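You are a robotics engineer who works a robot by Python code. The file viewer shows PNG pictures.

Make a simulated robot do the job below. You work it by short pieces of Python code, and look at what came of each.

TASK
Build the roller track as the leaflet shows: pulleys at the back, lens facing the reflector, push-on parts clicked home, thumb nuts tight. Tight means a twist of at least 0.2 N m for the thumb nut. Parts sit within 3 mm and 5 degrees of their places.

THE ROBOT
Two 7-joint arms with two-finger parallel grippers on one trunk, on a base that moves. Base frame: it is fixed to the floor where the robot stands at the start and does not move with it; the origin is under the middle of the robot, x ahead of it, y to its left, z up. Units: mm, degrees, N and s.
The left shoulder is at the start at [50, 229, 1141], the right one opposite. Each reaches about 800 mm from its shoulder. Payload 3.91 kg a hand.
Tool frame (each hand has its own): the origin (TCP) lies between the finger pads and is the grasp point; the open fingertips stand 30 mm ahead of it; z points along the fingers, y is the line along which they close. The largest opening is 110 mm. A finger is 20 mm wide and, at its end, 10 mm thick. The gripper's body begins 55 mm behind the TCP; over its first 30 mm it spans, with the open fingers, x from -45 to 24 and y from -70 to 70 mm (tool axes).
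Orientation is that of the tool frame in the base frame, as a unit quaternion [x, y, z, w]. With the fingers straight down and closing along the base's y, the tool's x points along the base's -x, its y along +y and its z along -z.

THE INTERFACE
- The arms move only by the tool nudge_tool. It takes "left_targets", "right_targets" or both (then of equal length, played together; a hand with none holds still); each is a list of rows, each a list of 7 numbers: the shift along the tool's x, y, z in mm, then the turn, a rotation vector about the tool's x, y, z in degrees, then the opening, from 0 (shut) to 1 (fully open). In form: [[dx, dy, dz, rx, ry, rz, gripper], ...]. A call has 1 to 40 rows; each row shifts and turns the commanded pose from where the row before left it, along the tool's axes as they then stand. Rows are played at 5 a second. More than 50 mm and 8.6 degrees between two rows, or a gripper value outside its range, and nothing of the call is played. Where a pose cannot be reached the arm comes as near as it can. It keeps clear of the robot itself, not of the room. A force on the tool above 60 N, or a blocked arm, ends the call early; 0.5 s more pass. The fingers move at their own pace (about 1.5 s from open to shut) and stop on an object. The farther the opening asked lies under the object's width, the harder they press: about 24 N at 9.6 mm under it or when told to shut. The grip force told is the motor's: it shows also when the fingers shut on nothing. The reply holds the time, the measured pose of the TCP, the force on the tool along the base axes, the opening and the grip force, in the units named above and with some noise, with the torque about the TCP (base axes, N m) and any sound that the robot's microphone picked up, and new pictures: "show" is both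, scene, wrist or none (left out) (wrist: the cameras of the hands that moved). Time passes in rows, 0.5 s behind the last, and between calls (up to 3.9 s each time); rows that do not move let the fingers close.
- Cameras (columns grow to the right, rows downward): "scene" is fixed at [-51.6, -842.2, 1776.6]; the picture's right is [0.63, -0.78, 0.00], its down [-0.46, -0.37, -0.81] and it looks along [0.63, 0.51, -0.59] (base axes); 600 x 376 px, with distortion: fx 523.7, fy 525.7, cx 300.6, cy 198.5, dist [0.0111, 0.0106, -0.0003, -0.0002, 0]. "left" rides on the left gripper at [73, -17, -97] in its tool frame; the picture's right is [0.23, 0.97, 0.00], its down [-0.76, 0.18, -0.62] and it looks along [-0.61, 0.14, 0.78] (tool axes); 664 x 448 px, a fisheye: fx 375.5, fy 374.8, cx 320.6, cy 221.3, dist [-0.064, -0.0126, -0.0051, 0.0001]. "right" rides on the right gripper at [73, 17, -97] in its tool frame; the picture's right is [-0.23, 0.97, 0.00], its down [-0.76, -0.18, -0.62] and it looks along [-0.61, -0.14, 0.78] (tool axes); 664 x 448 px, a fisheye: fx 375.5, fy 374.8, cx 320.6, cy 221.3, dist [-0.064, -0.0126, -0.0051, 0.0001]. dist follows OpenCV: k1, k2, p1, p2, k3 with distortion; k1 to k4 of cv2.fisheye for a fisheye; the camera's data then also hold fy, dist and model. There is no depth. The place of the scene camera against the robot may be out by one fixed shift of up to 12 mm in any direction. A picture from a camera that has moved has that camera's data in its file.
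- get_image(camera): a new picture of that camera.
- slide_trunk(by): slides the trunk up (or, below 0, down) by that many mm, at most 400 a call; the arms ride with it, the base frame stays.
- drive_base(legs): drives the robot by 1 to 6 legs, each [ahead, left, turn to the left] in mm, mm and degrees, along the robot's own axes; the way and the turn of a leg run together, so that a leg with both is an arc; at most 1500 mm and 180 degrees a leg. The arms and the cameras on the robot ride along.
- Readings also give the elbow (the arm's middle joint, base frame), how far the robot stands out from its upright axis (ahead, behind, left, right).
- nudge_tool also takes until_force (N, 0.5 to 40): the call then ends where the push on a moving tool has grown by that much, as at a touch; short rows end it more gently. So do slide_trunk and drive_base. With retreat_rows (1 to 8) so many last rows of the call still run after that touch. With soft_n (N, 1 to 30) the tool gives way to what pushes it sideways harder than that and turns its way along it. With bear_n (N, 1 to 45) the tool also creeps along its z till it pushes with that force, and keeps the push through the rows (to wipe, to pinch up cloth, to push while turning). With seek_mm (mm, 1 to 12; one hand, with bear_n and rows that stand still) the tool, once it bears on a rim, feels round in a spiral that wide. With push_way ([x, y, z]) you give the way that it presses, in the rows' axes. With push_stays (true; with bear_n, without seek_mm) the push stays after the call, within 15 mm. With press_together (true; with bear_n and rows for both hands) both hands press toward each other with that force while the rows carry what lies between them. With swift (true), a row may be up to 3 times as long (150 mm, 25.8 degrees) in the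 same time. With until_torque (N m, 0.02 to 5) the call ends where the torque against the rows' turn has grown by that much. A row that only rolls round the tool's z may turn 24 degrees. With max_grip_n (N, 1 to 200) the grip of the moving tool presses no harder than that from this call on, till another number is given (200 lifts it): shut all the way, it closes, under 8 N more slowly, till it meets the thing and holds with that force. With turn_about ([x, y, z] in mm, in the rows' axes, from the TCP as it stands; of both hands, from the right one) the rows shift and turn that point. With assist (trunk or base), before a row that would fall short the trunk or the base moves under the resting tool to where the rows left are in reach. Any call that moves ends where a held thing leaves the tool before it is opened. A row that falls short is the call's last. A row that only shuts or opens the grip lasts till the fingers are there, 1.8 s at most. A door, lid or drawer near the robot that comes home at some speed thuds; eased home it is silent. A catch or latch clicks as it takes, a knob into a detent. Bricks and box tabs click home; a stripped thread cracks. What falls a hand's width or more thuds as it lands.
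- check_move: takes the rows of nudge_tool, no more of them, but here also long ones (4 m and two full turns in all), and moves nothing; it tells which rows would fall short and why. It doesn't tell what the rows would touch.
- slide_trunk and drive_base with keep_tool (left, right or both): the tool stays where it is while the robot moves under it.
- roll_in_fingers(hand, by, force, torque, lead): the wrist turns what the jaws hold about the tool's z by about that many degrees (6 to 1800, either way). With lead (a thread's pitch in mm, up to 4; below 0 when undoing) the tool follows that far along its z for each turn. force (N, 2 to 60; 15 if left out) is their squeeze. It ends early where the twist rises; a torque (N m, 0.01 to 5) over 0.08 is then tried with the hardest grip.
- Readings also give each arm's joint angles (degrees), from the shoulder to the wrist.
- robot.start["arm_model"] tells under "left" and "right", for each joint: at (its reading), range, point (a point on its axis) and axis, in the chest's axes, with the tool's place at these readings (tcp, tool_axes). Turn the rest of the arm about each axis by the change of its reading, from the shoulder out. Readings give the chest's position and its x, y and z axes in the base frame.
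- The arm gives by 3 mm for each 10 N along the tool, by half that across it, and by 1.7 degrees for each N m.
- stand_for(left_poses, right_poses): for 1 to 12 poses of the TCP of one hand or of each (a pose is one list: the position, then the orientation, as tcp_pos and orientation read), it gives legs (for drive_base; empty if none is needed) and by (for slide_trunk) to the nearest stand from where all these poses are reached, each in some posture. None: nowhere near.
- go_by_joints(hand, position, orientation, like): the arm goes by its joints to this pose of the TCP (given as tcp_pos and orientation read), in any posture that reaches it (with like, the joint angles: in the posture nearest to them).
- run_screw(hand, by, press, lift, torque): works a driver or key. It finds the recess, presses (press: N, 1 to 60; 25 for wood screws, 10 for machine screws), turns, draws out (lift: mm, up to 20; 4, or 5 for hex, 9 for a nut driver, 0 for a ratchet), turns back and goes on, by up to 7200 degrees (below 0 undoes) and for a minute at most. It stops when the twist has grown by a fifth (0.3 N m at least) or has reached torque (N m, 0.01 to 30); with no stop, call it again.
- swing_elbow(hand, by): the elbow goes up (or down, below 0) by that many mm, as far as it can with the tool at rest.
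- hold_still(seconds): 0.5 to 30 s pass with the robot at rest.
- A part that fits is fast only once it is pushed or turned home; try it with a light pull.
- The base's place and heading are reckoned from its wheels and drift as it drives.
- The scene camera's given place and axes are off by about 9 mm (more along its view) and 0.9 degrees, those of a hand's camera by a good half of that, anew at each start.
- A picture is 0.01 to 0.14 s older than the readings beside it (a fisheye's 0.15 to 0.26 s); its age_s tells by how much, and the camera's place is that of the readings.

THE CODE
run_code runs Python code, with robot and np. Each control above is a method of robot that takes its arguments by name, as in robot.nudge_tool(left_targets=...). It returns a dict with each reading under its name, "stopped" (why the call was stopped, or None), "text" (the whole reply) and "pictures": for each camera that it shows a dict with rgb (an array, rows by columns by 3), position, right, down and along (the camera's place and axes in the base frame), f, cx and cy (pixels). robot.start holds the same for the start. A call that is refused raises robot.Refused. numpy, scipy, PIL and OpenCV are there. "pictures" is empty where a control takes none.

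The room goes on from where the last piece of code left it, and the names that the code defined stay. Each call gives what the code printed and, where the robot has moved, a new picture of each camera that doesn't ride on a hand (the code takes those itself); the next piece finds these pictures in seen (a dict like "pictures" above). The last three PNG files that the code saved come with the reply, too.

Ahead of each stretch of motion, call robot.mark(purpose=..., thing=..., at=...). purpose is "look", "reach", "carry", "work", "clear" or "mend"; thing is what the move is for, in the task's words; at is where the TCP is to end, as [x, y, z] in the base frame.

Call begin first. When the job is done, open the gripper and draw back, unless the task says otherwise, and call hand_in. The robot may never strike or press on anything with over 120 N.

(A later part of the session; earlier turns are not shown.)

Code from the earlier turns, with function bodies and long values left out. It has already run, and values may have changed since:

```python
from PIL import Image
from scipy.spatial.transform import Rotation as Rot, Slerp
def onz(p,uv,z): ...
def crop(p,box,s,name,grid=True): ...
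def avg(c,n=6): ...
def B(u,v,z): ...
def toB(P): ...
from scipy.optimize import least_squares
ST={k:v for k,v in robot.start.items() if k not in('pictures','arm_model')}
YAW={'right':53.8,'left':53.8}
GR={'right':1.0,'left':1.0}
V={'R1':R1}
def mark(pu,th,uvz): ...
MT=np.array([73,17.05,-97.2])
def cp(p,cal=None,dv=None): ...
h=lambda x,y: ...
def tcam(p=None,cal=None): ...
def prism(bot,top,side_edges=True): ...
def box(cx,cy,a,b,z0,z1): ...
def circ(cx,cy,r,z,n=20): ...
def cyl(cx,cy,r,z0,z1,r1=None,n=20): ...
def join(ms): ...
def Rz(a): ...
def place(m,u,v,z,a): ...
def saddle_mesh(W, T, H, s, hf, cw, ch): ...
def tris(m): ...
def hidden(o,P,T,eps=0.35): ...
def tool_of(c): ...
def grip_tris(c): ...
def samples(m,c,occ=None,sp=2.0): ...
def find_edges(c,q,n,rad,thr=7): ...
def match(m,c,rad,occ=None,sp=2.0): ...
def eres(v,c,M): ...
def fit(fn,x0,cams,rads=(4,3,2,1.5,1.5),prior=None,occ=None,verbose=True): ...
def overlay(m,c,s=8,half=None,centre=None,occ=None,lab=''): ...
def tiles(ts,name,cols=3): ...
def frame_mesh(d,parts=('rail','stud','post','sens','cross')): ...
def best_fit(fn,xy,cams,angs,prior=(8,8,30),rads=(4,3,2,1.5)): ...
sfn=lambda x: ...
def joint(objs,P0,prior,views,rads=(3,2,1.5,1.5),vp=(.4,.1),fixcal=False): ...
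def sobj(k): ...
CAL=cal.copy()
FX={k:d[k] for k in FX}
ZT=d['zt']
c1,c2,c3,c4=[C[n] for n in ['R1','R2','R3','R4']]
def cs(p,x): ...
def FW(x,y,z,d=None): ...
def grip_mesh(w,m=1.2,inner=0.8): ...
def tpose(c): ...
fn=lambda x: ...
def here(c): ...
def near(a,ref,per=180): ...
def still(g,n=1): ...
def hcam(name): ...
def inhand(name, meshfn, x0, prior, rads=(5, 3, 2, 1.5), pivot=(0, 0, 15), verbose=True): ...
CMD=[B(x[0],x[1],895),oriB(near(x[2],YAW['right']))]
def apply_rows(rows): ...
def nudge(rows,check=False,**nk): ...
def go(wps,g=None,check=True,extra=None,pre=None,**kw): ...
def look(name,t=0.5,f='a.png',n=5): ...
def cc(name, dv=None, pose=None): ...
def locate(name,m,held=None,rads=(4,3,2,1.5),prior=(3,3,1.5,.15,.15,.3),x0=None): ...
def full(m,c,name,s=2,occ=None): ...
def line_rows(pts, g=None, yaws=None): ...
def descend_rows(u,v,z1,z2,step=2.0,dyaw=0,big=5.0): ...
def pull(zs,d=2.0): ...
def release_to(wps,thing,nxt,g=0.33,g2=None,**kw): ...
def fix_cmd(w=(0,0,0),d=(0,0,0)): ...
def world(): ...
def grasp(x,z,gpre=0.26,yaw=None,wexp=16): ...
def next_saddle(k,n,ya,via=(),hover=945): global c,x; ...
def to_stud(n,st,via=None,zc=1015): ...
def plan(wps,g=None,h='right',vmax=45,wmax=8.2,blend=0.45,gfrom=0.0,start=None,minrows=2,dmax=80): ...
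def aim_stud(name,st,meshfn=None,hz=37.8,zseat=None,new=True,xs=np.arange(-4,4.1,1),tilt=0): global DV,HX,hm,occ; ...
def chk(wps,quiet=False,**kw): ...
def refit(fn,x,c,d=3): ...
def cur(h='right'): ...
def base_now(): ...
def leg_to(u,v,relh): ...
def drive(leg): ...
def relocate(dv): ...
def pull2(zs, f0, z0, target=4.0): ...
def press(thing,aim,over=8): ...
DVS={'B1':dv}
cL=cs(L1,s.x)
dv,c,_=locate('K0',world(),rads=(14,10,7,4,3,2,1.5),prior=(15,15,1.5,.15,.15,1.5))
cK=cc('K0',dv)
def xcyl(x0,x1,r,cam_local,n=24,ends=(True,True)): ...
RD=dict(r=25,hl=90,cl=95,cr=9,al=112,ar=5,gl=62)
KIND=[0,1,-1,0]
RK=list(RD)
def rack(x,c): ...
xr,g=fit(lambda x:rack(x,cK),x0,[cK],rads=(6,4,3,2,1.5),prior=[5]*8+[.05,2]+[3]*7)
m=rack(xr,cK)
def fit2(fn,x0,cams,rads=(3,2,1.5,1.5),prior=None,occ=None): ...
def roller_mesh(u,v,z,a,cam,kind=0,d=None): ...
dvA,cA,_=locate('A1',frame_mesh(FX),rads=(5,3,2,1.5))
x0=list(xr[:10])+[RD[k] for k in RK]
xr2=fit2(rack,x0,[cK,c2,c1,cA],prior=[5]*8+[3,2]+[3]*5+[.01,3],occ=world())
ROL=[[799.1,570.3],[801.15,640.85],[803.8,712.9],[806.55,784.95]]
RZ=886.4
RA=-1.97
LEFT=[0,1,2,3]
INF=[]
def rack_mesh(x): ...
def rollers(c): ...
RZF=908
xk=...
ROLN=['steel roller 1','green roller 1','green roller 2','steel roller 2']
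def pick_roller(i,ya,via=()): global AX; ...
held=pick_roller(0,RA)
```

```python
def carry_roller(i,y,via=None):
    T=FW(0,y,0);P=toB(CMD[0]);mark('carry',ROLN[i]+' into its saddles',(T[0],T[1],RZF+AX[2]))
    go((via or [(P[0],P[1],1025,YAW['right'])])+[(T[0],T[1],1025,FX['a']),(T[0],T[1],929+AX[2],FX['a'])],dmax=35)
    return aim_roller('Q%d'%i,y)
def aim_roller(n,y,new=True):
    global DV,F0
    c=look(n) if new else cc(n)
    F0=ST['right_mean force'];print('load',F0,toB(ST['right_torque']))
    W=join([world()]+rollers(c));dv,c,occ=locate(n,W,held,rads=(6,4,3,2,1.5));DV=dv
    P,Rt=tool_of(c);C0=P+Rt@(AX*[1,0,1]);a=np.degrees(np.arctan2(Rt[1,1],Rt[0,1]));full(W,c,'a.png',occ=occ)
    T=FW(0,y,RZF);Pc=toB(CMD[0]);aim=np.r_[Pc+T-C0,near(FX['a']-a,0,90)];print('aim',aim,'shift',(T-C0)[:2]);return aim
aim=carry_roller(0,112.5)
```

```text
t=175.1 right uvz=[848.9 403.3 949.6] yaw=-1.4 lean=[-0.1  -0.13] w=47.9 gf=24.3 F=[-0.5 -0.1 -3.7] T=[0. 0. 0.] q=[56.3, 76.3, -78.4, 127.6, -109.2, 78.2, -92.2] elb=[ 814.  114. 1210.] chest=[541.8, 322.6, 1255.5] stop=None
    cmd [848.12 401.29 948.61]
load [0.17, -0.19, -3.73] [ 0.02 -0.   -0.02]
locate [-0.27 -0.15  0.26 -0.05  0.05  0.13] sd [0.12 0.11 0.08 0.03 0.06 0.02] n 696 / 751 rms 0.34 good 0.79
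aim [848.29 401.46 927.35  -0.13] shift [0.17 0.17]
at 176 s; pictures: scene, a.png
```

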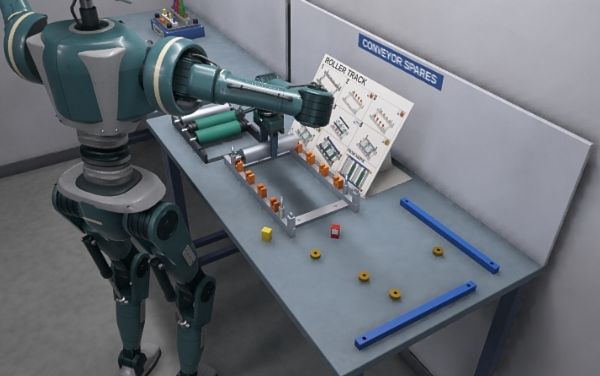

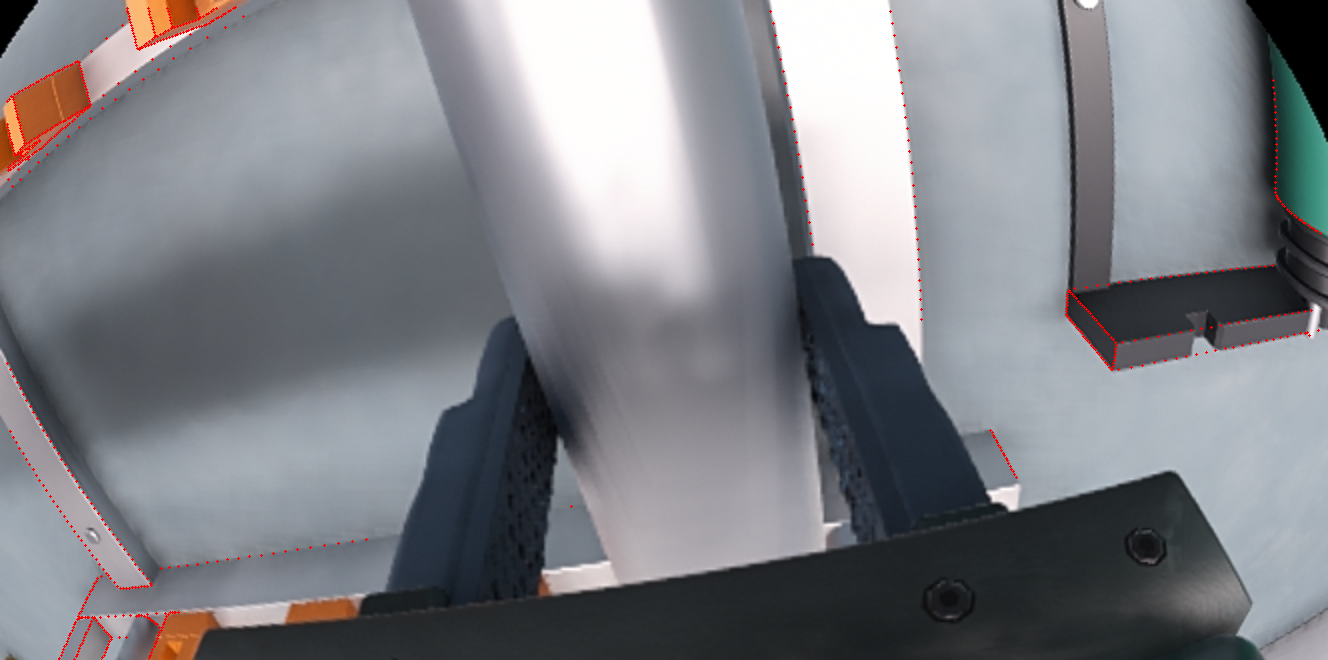

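```python
def lower(aim,over=2.0,uf=7,step=2.5):
    global RO
    RO=CMD[0]-cur()[0];R_=CMD[1];P=toB(CMD[0])
    r=nudge(descend_rows(aim[0],aim[1],P[2]-6,aim[2]-over,step=step,dyaw=aim[3],big=3)+still(GR['right'],2),until_force=uf)
    if r['stopped']: CMD[:]=[cur()[0]+RO,Rot.from_euler('z',aim[3],degrees=True)*R_]
    print('now',toB(cur()[0]+RO),'aim',aim[:3]);return r
r=lower(aim)
def sceneview(box,s,name='b.png'):
    Sn=avg('scene',5);crop(Sn,box,s,name);return Sn
Sn=sceneview((215,115,325,185),10)
```

```text
t=178.0 right uvz=[849.2 403.8 929.2] yaw=-1.5 lean=[-0.21 -0.15] w=47.9 gf=24.3 F=[-0.4 -1.4  2.8] T=[-0.07  0.1  -0.07] q=[54.0, 75.0, -79.7, 125.7, -111.9, 75.8, -91.9] elb=[ 814.  117. 1201.] chest=[541.3, 322.8, 1255.6] stop=None
   >> left_mean force: [0.27, -0.07, 0.59] | right_mean force: [-0.57, -0.65, 2.2]
    cmd [848.29 401.46 925.35]
now [848.37 401.79 927.71] aim [848.29 401.46 927.35]
at 178 s; pictures: scene, b.png
```

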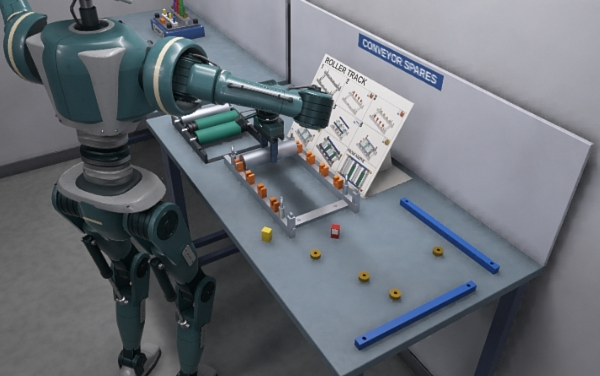

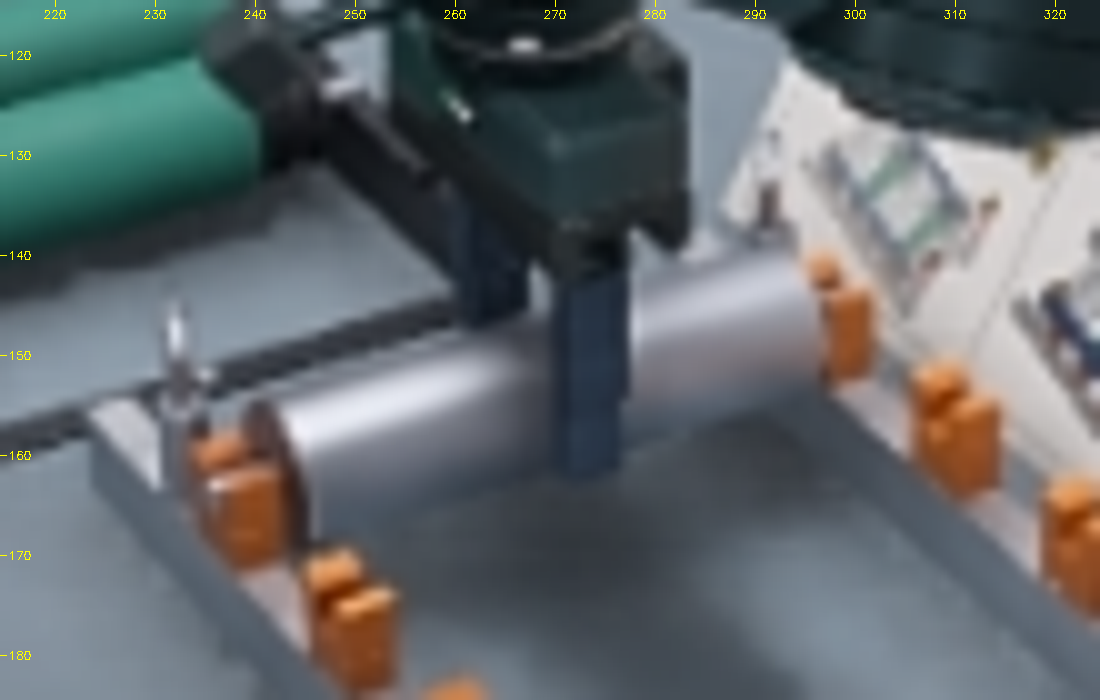

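```python
def let_go(thing,g,dz=-1.5):
    P=toB(CMD[0]);mark('clear',thing,(P[0],P[1],P[2]+60));nudge([[0,0,dz,0,0,0,g],[0,0,0,0,0,0,g]]);return toB(CMD[0])
INF.append((112.5,0));P=let_go(ROLN[0],0.56)
held=pick_roller(1,RA,via=[(P[0],P[1],990,YAW['right'])]);Image.open('a.png').save('c.png')
aim=carry_roller(1,37.5)
```

```text
t=178.7 right uvz=[848.5 404.  927.3] yaw=-1.5 lean=[-0.21 -0.15] w=61.9 gf=0.1 F=[-0.3  0.1 -0.8] T=[0.02 0.03 0.  ] q=[53.9, 75.0, -79.7, 125.6, -112.1, 75.7, -91.8] elb=[ 814.  117. 1201.] chest=[541.4, 322.8, 1255.5] stop=None
    cmd [848.29 401.46 926.85]
t=181.1 right uvz=[800.3 641.5 906.2] yaw=-1.5 lean=[-0.31 -0.28] w=61.9 gf=0.0 F=[-1.1 -0.3  0.9] T=[-0.    0.01  0.04] q=[61.8, 28.0, -84.1, 99.4, -115.5, 86.7, -73.5] elb=[ 860.  346. 1125.] chest=[541.5, 322.9, 1255.1] stop=None
    cmd [801.15 640.85 906.  ]
t=182.1 right uvz=[800.3 641.7 906.4] yaw=-1.5 lean=[-0.24  0.08] w=48.0 gf=23.8 F=[1.8 2.3 0.2] T=[0.04 0.01 0.06] q=[61.7, 28.1, -84.1, 99.6, -115.6, 86.5, -73.5] elb=[ 860.  346. 1125.] chest=[541.7, 323.0, 1255.0] stop=None
   >> left_mean force: [0.21, -0.12, 0.13] | right_mean force: [0.84, 0.67, 0.0]
    cmd [801.15 640.85 906.  ]
locate [ 0.47 -0.16 -0.32  0.17  0.1   0.1 ] sd [0.14 0.12 0.08 0.04 0.06 0.04] n 498 / 539 rms 0.33 good 0.83
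roller in hand [ 0.43  0.09 19.28]
t=185.3 right uvz=[846.1 327.3 947.9] yaw=-1.5 lean=[-0.31 -0.28] w=48.0 gf=24.2 F=[ 0.1  0.7 -4. ] T=[0.01 0.01 0.  ] q=[51.7, 91.9, -78.9, 130.8, -107.5, 69.2, -102.2] elb=[ 767.   62. 1252.] chest=[541.7, 322.6, 1255.1] stop=None
    cmd [845.56 326.33 948.28]
load [0.01, -0.15, -3.77] [-0.01 -0.01  0.05]
locate [-1.15 -1.   -0.4  -0.1   0.08  0.04] sd [0.11 0.1  0.07 0.03 0.06 0.02] n 621 / 642 rms 0.32 good 0.82
aim [847.17 327.35 927.68  -0.04] shift [1.61 1.02]
at 186 s; pictures: scene, c.png, a.png
```

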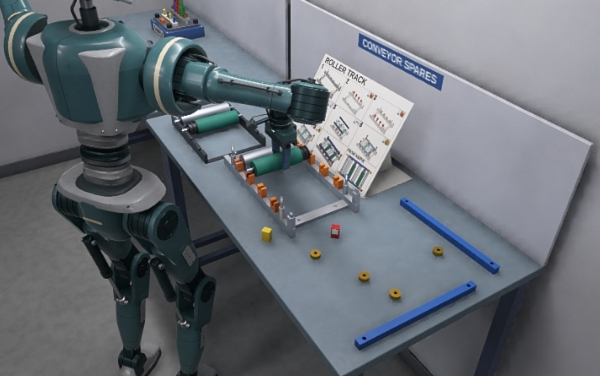

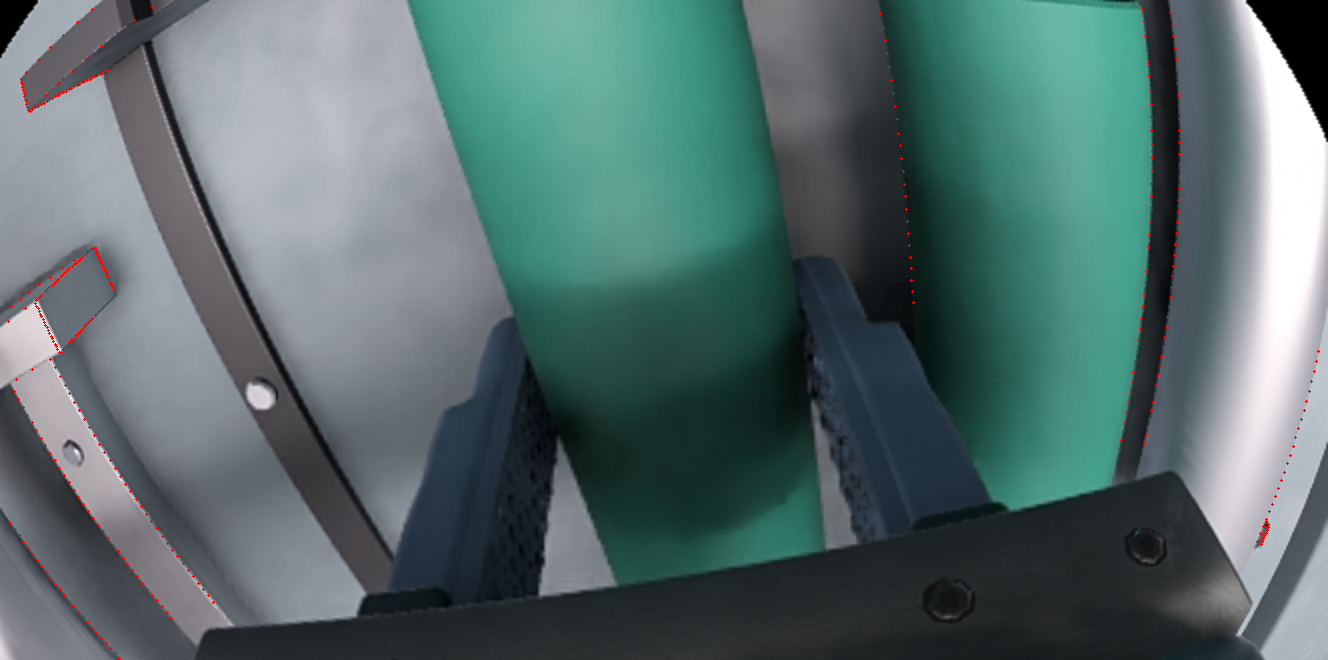

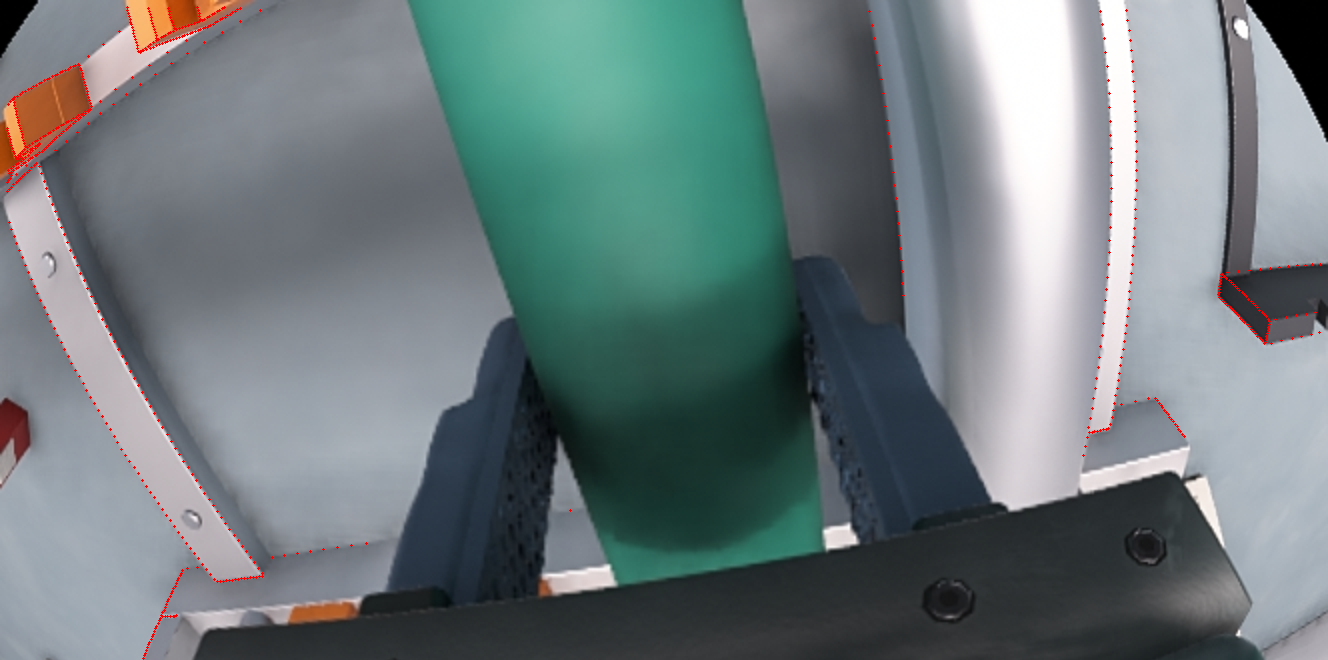

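```python
r=lower(aim);Sn=sceneview((225,125,335,195),10)
```

```text
t=188.4 right uvz=[848.1 329.2 929. ] yaw=-1.5 lean=[-0.31 -0.28] w=48.0 gf=23.4 F=[-0.5 -0.2 -2.8] T=[ 0.   -0.1  -0.01] q=[49.7, 89.8, -80.3, 128.6, -110.1, 66.9, -101.6] elb=[ 770.   68. 1245.] chest=[541.6, 322.7, 1255.0] stop=stopped in row 11 (right hand): the force on the tool changed by as much as was asked; the commanded pose now lies on the row's line, as far along as the tool got
   >> left_mean force: [0.19, -0.42, -0.13] | right_mean force: [-2.02, -1.54, 2.4] | stopped in row 11 (right hand): the force on the tool changed by as much as was asked; the commanded pose now lies on the row's line, as far along as the tool got
    cmd [848.13 329.25 929.  ]
now [847.49 328.13 928.98] aim [847.17 327.35 927.68]
at 188 s; pictures: scene, b.png
```

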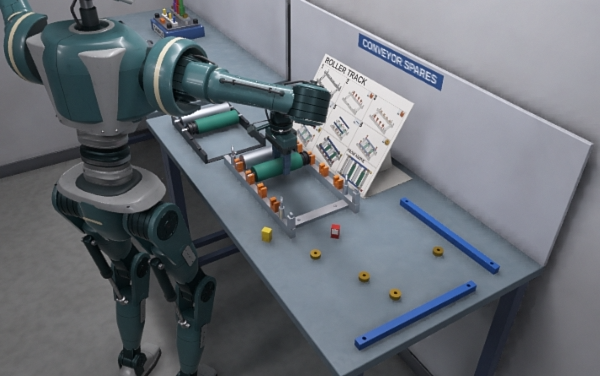

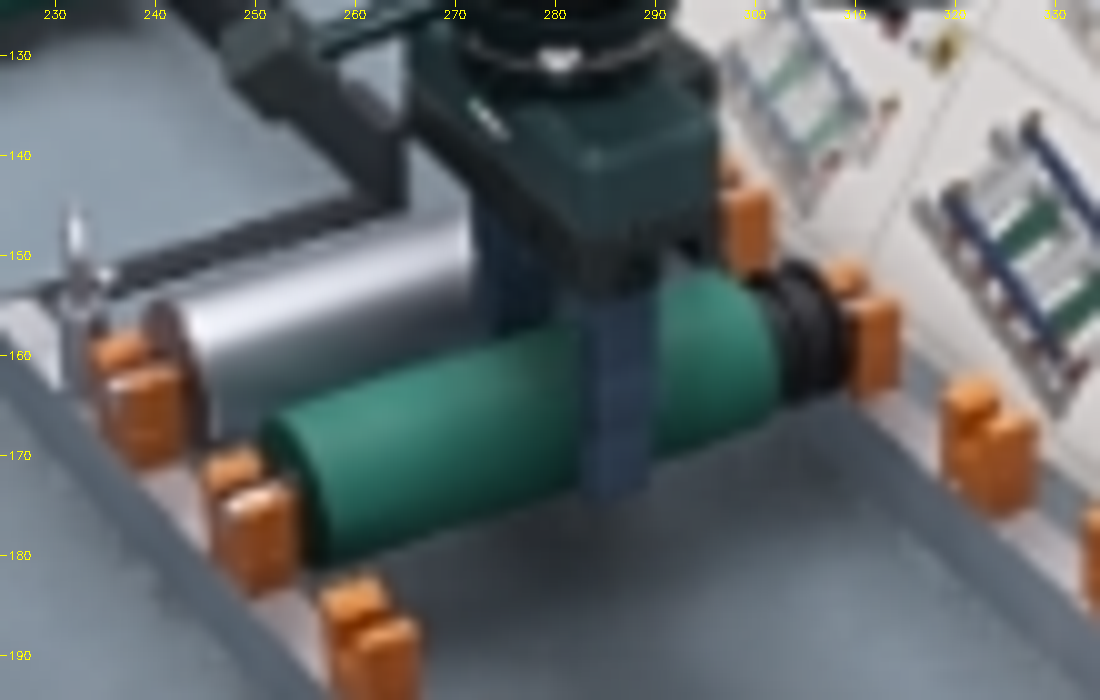

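```python
P=toB(CMD[0]);CMD[0]=B(aim[0],aim[1],P[2])
def lower(aim,over=2.0,uf=10,step=2.5):
    global RO
    RO=CMD[0]-cur()[0];R_=CMD[1];P=toB(CMD[0])
    r=nudge(descend_rows(aim[0],aim[1],P[2]-6,aim[2]-over,step=step,dyaw=aim[3],big=3)+still(GR['right'],2),until_force=uf)
    z=toB(cur()[0]+RO)[2]
    if r['stopped']: CMD[:]=[B(aim[0],aim[1],z),Rot.from_euler('z',aim[3],degrees=True)*R_]
    print('now',toB(cur()[0]+RO),'aim',aim[:3]);return z-aim[2]
def held_roller(n):
    q=tcam(n)
    def fn(x,c):
        m=xcyl(-60,66,x[3],c['position']-[0,x[2],x[0]],ends=(False,False));return m[0]@Rot.from_euler('y',x[1],degrees=True).as_matrix().T+[0,x[2],x[0]],m[1],m[2]
    return fit2(fn,[20,0,0,24.3],[q],rads=(8,5,3,2),prior=[5,5,.5,.01])
look('Q1b',0.5);a=held_roller('Q1');b=held_roller('Q1b')
assert abs(a[1]-b[1])<1.5 and abs(a[0]-b[0])<1.5
INF.append((37.5,1));P=let_go(ROLN[1],0.56,dz=1)
held=pick_roller(3,RA,via=[(P[0],P[1],990,YAW['right'])]);Image.open('a.png').save('c.png')
aim=carry_roller(3,-37.5)
```

```text
fit [18.48 -0.53  0.15 24.3 ] [81] rms 0.24
fit [18.53 -0.53  0.14 24.3 ] [77] rms 0.29
t=189.7 right uvz=[849.1 328.8 927.2] yaw=-1.5 lean=[-0.31 -0.28] w=61.9 gf=0.1 F=[ 0.5 -0.5  0.5] T=[-0.   -0.02 -0.01] q=[49.6, 89.6, -80.4, 128.4, -110.3, 66.7, -101.6] elb=[ 770.   68. 1246.] chest=[541.5, 322.8, 1255.1] stop=None
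    cmd [847.17 327.35 927.98]
t=193.8 right uvz=[804.1 786.3 902.8] yaw=-1.6 lean=[-0.29 -0.39] w=61.9 gf=0.1 F=[ 0.7  0.5 -0.8] T=[-0.01  0.01 -0.04] q=[65.8, 0.1, -82.4, 60.1, -114.4, 84.5, -84.9] elb=[ 804.  488. 1132.] chest=[541.5, 322.8, 1255.2] stop=None
    cmd [806.55 784.95 906.  ]
t=194.8 right uvz=[804.2 786.3 902.9] yaw=-1.6 lean=[-0.29 -0.39] w=47.9 gf=24.5 F=[-0.1 -0.6  0.1] T=[ 0.01 -0.03  0.01] q=[65.8, 0.1, -82.4, 60.1, -114.4, 84.5, -84.9] elb=[ 804.  488. 1132.] chest=[541.5, 322.8, 1255.2] stop=None
   >> left_mean force: [0.04, 0.02, 0.4] | right_mean force: [0.13, -0.15, 0.01]
    cmd [806.55 784.95 906.  ]
locate [ 1.46  1.16 -3.07 -0.02  0.09  0.05] sd [0.07 0.26 0.34 0.07 0.09 0.04] n 384 / 420 rms 0.36 good 0.78
roller in hand [ 1.39 -1.21 16.53]
t=199.2 right uvz=[844.1 254.2 944. ] yaw=-1.6 lean=[-0.27 -0.5 ] w=47.9 gf=23.8 F=[ 0.  -0.7 -4.2] T=[-0.03  0.01 -0.04] q=[48.1, 104.9, -82.3, 129.4, -104.2, 58.8, -115.1] elb=[ 713.   38. 1300.] chest=[542.3, 321.2, 1254.3] stop=None
    cmd [843.   251.38 945.53]
load [0.01, -0.11, -3.68] [ 0.03  0.01 -0.02]
locate [-0.06  0.03 -1.73 -0.24  0.16  0.  ] sd [0.12 0.11 0.07 0.04 0.06 0.03] n 528 / 575 rms 0.38 good 0.75
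aim [844.5  251.36 926.25  -0.  ] shift [ 1.5  -0.01]
at 200 s; pictures: scene, c.png, a.png
```

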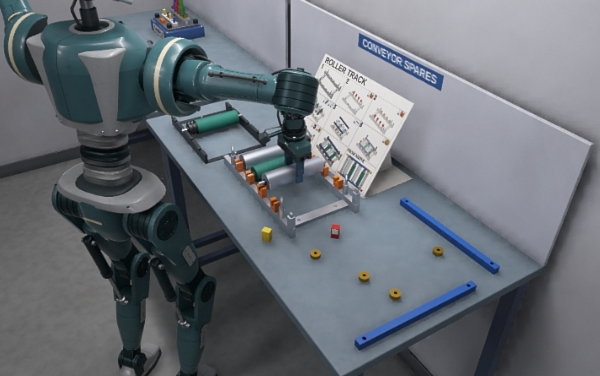

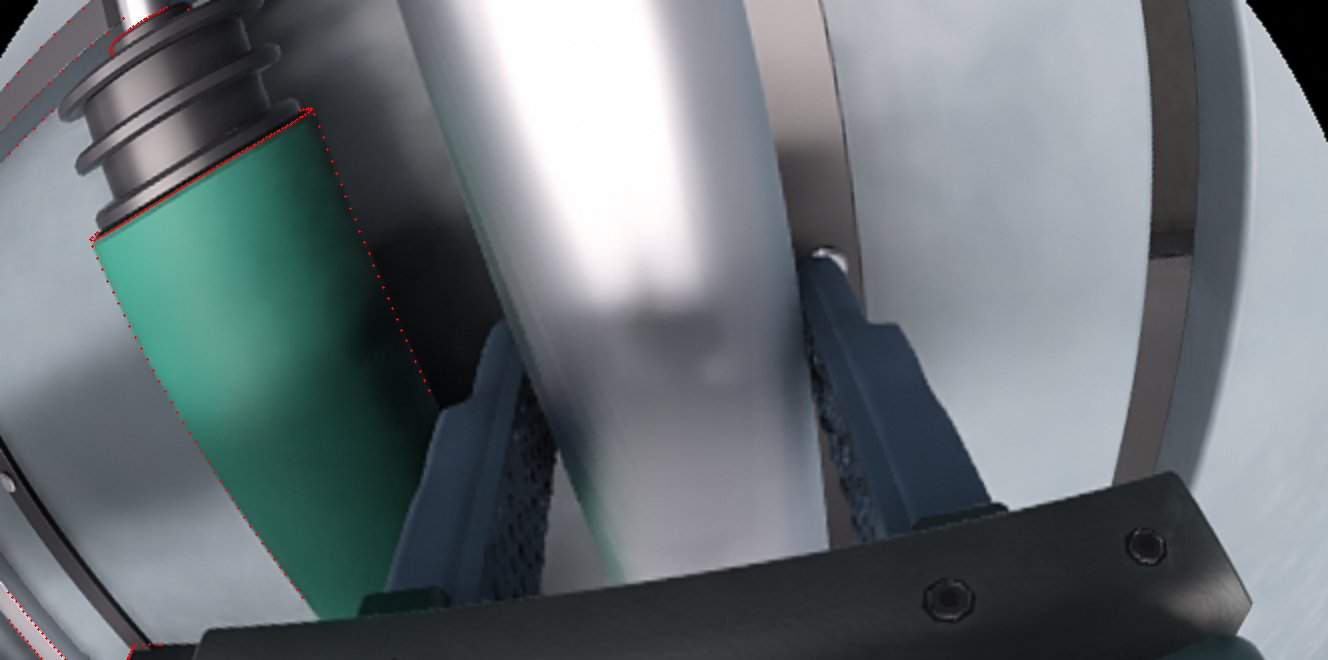

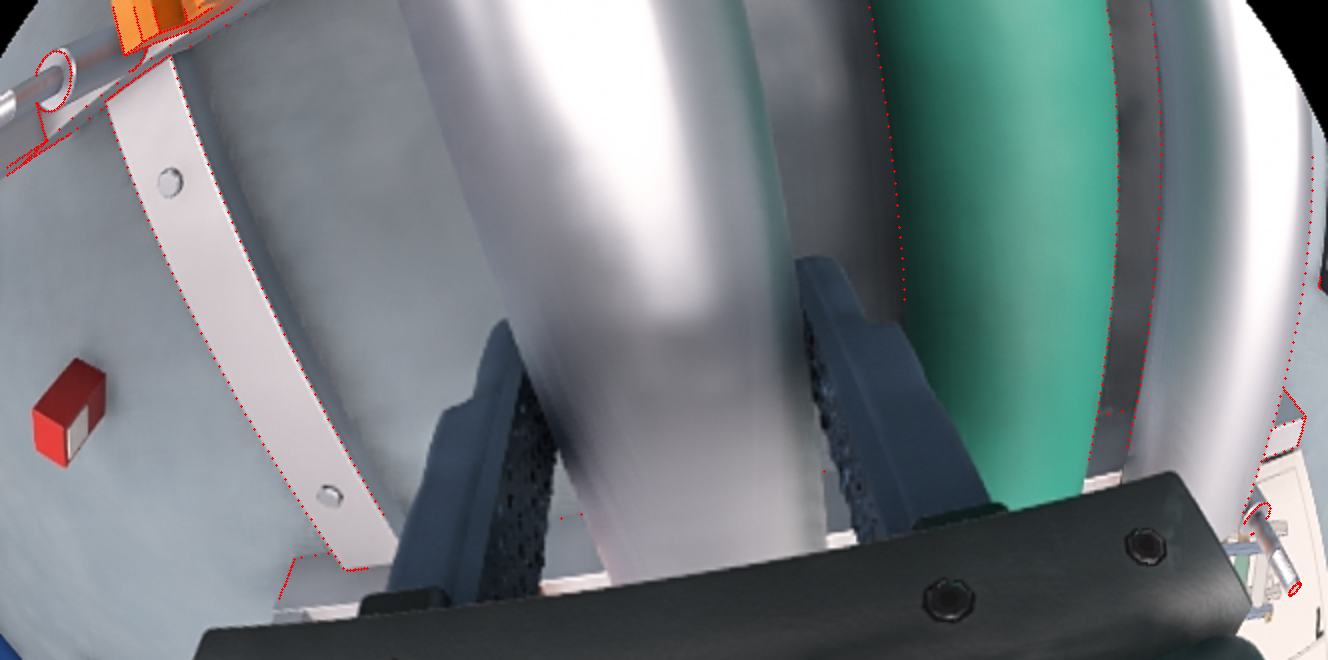

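```python
e=lower(aim);Sn=sceneview((225,135,345,215),9)
assert e<2.2
fix_cmd((-.15,.15,0),(0,0,-1.2))
INF.append((-37.5,0));P=let_go(ROLN[3],0.56,dz=0.5 if ST['stopped'] else -1.5)
held=pick_roller(2,RA-180,via=[(P[0],P[1],990,YAW['right'])])
```

```text
t=202.1 right uvz=[847.7 254.  924.1] yaw=-1.6 lean=[-0.27 -0.5 ] w=47.9 gf=23.3 F=[-0.4 -0.3 -2.9] T=[ 0.01  0.11 -0.01] q=[46.4, 102.4, -84.1, 127.3, -106.9, 56.2, -113.8] elb=[ 725.   45. 1288.] chest=[542.3, 321.3, 1254.3] stop=None
   >> left_mean force: [0.33, 0.03, 0.1] | right_mean force: [0.26, -0.6, -2.54]
    cmd [844.5  251.36 924.25]
now [846.48 251.06 925.43] aim [844.5  251.36 926.25]
t=202.8 right uvz=[846.9 253.3 926. ] yaw=-1.6 lean=[-0.27 -0.5 ] w=61.8 gf=0.0 F=[ 0.1  0.6 -0.6] T=[-0.02  0.02  0.02] q=[46.5, 102.5, -84.0, 127.4, -106.8, 56.3, -114.0] elb=[ 724.   43. 1286.] chest=[542.1, 321.4, 1254.3] stop=None
    cmd [844.51 251.37 924.55]
t=208.7 right uvz=[803.  715.8 906. ] yaw=-181.3 lean=[-0.1  -0.13] w=61.8 gf=0.0 F=[-0.4 -0.7  0.9] T=[ 0.   -0.04  0.  ] q=[55.5, 12.8, -71.6, 82.5, -124.5, 94.1, 98.3] elb=[ 822.  416. 1086.] chest=[541.5, 322.2, 1255.6] stop=None
    cmd [803.8 712.9 906. ]
t=209.6 right uvz=[801.9 715.5 905. ] yaw=-181.3 lean=[-0.08 -0.24] w=47.7 gf=23.5 F=[ 2.1 -2.2 -0.1] T=[-0.01 -0.   -0.02] q=[55.5, 12.8, -71.6, 82.5, -124.5, 94.2, 98.3] elb=[ 822.  416. 1086.] chest=[541.7, 322.0, 1255.6] stop=None
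   >> left_mean force: [-0.01, 0.0, 0.05] | right_mean force: [0.32, -1.03, 0.18]
    cmd [803.8 712.9 906. ]
locate [ 3.1  -0.43 -0.52 -0.07 -0.03  0.06] sd [0.27 0.56 0.31 0.13 0.14 0.06] n 104 / 112 rms 0.27 good 0.82
roller in hand [-3.13 -0.35 19.08]
at 210 s; pictures: scene, b.png, a.png
```

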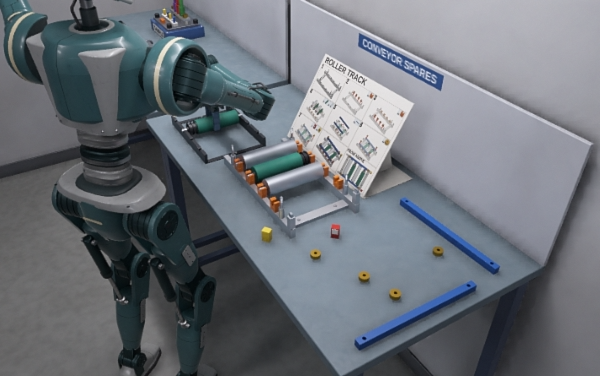

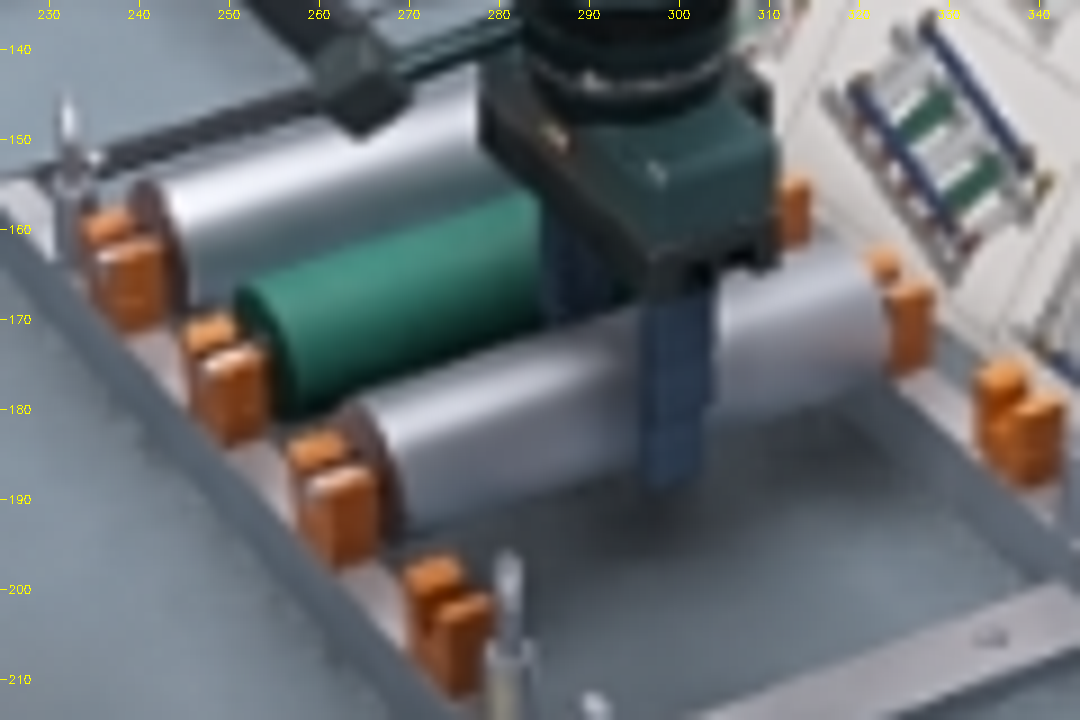

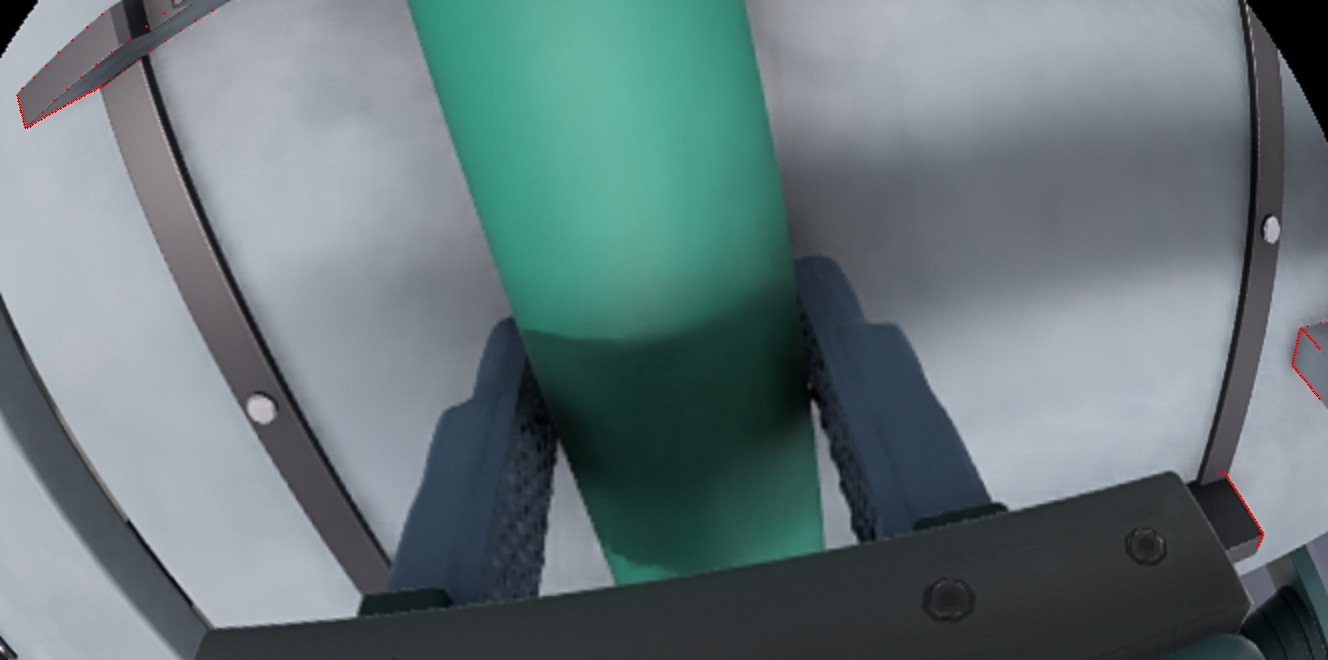

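```python
P=toB(CMD[0]);T=FW(-3.1,-112.5,0);mark('carry',ROLN[2]+' into its saddles, pulley to the back',(T[0],T[1],RZF+AX[2]))
go([(P[0],P[1],1025,YAW['right']),(T[0],T[1]+40,1025,FX['a']),(T[0],T[1],1015,FX['a']),(T[0],T[1],929+AX[2],FX['a'])],dmax=30)
aim=aim_roller('Q2',-112.5);held_roller('Q2');
```

```text
t=215.7 right uvz=[840.7 178.8 948.1] yaw=-1.6 lean=[-0.45 -0.07] w=47.7 gf=24.5 F=[-0.3  1.1 -3.8] T=[ 0.01 -0.01  0.04] q=[60.4, 116.0, -96.6, 125.5, -99.6, 55.9, -132.6] elb=[ 655.   19. 1311.] chest=[540.2, 322.3, 1256.1] stop=None
    cmd [837.34 176.52 948.08]
load [0.01, -0.11, -4.21] [-0.03  0.02  0.  ]
locate [ 0.3   1.06  0.49 -0.31  0.22 -0.24] sd [0.1  0.1  0.09 0.06 0.07 0.03] n 452 / 487 rms 0.36 good 0.75
aim [837.09 175.58 926.6    0.24] shift [-0.25 -0.94]
fit [17.99 -0.61  0.2  24.3 ] [76] rms 0.38
at 216 s; pictures: scene, a.png
```

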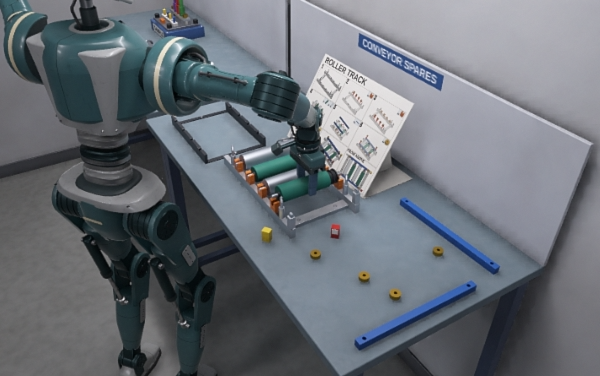

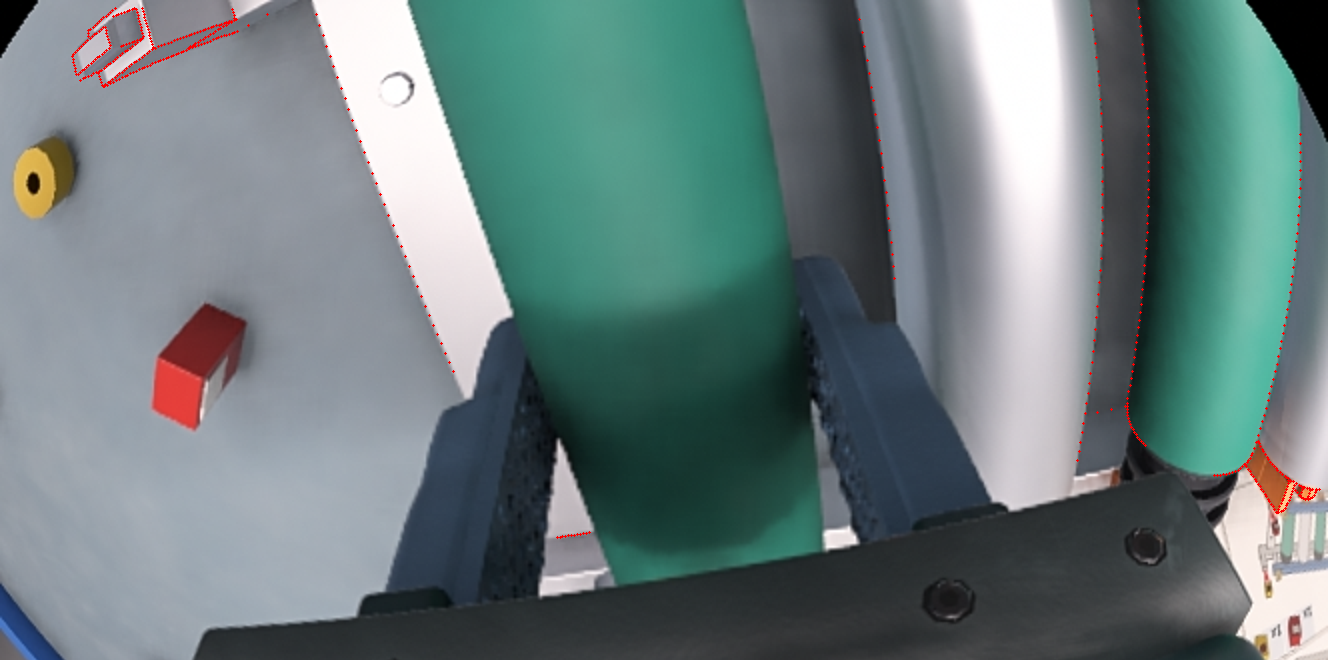

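```python
e=lower(aim);print(e);Sn=sceneview((235,140,360,225),9)
BD=dict(hl=166,w=18,h=16,hp=150,hr=4.5)
def bar_local(d=None):
    d=d or BD;ms=[box(0,0,2*d['hl'],d['w'],0,d['h'])]
    for s in(1,-1):
        v=circ(s*d['hp'],0,d['hr'],d['h'],16);ms.append((v,[[0,1,2]],[(i,(i+1)%16) for i in range(16)]))
    return join(ms)
print('bar A holes',onz(cc('E1'),h(163,554),873),onz(cc('F1'),h(905,306),873))
print('bar B holes',onz(cc('H1'),h(201,402),873),onz(c4,(578.1,118.4),873))
a1,a2=onz(cc('E1'),h(163,554),873)[0],onz(cc('F1'),h(905,306),873)[0];b1,b2=onz(cc('H1'),h(201,402),873)[0],onz(c4,(578.1,118.4),873)[0]
ang=lambda p,q:np.degrees(np.arctan2(q[1]-p[1],q[0]-p[0]))
BK=list(BD)
def bars(x,c): d=dict(zip(BK,x[6:]));return join([place(bar_local(d),x[0],x[1],ZT,x[2]),place(bar_local(d),x[3],x[4],ZT,x[5])])
cams=[cc(n) for n in ['E1','F1','H1','C1','G1']]+[c4,c1,cp('D1')]
xb=fit2(bars,np.r_[(a1+a2)[:2]/2,ang(a1,a2),(b1+b2)[:2]/2,ang(b1,b2),[BD[k] for k in BK]],cams,rads=(6,4,3,2,2),prior=[5]*11)
tiles([overlay(bars(xb,0),cc(n),6,45,np.array(a)) for n,a in [('F1',(450,145)),('H1',(105,195)),('E1',(90,265)),('C1',(410,25))]],'a.png',2)
```

```text
t=218.5 right uvz=[841.1 178.2 927.4] yaw=-1.2 lean=[-0.19 -0.26] w=47.7 gf=23.6 F=[ 2.2 -0.9 -0.2] T=[0.   0.06 0.01] q=[59.0, 113.3, -99.5, 123.6, -102.4, 52.1, -131.2] elb=[ 670.   20. 1307.] chest=[540.2, 322.4, 1256.1] stop=None
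   >> left_mean force: [0.21, 0.05, -0.01] | right_mean force: [0.68, -0.81, -1.48]
    cmd [837.09 175.58 924.6 ]
now [837.56 175.54 927.08] aim [837.09 175.58 926.6 ]
0.4799881459778135
bar A holes [[ 673.98 -287.34  873.  ]] [[ 973.22 -298.8   873.  ]]
bar B holes [[1081.78 -281.36  873.  ]] [[1078.78   20.03  873.  ]]
fit [ 825.36 -291.17   -2.52 1079.09 -127.32   90.82  167.66   18.18   19.51  149.63    4.6 ] [216, 114, 197, 28, 57, 98, 102, 167] rms 0.67
at 219 s; pictures: scene, b.png, a.png
```

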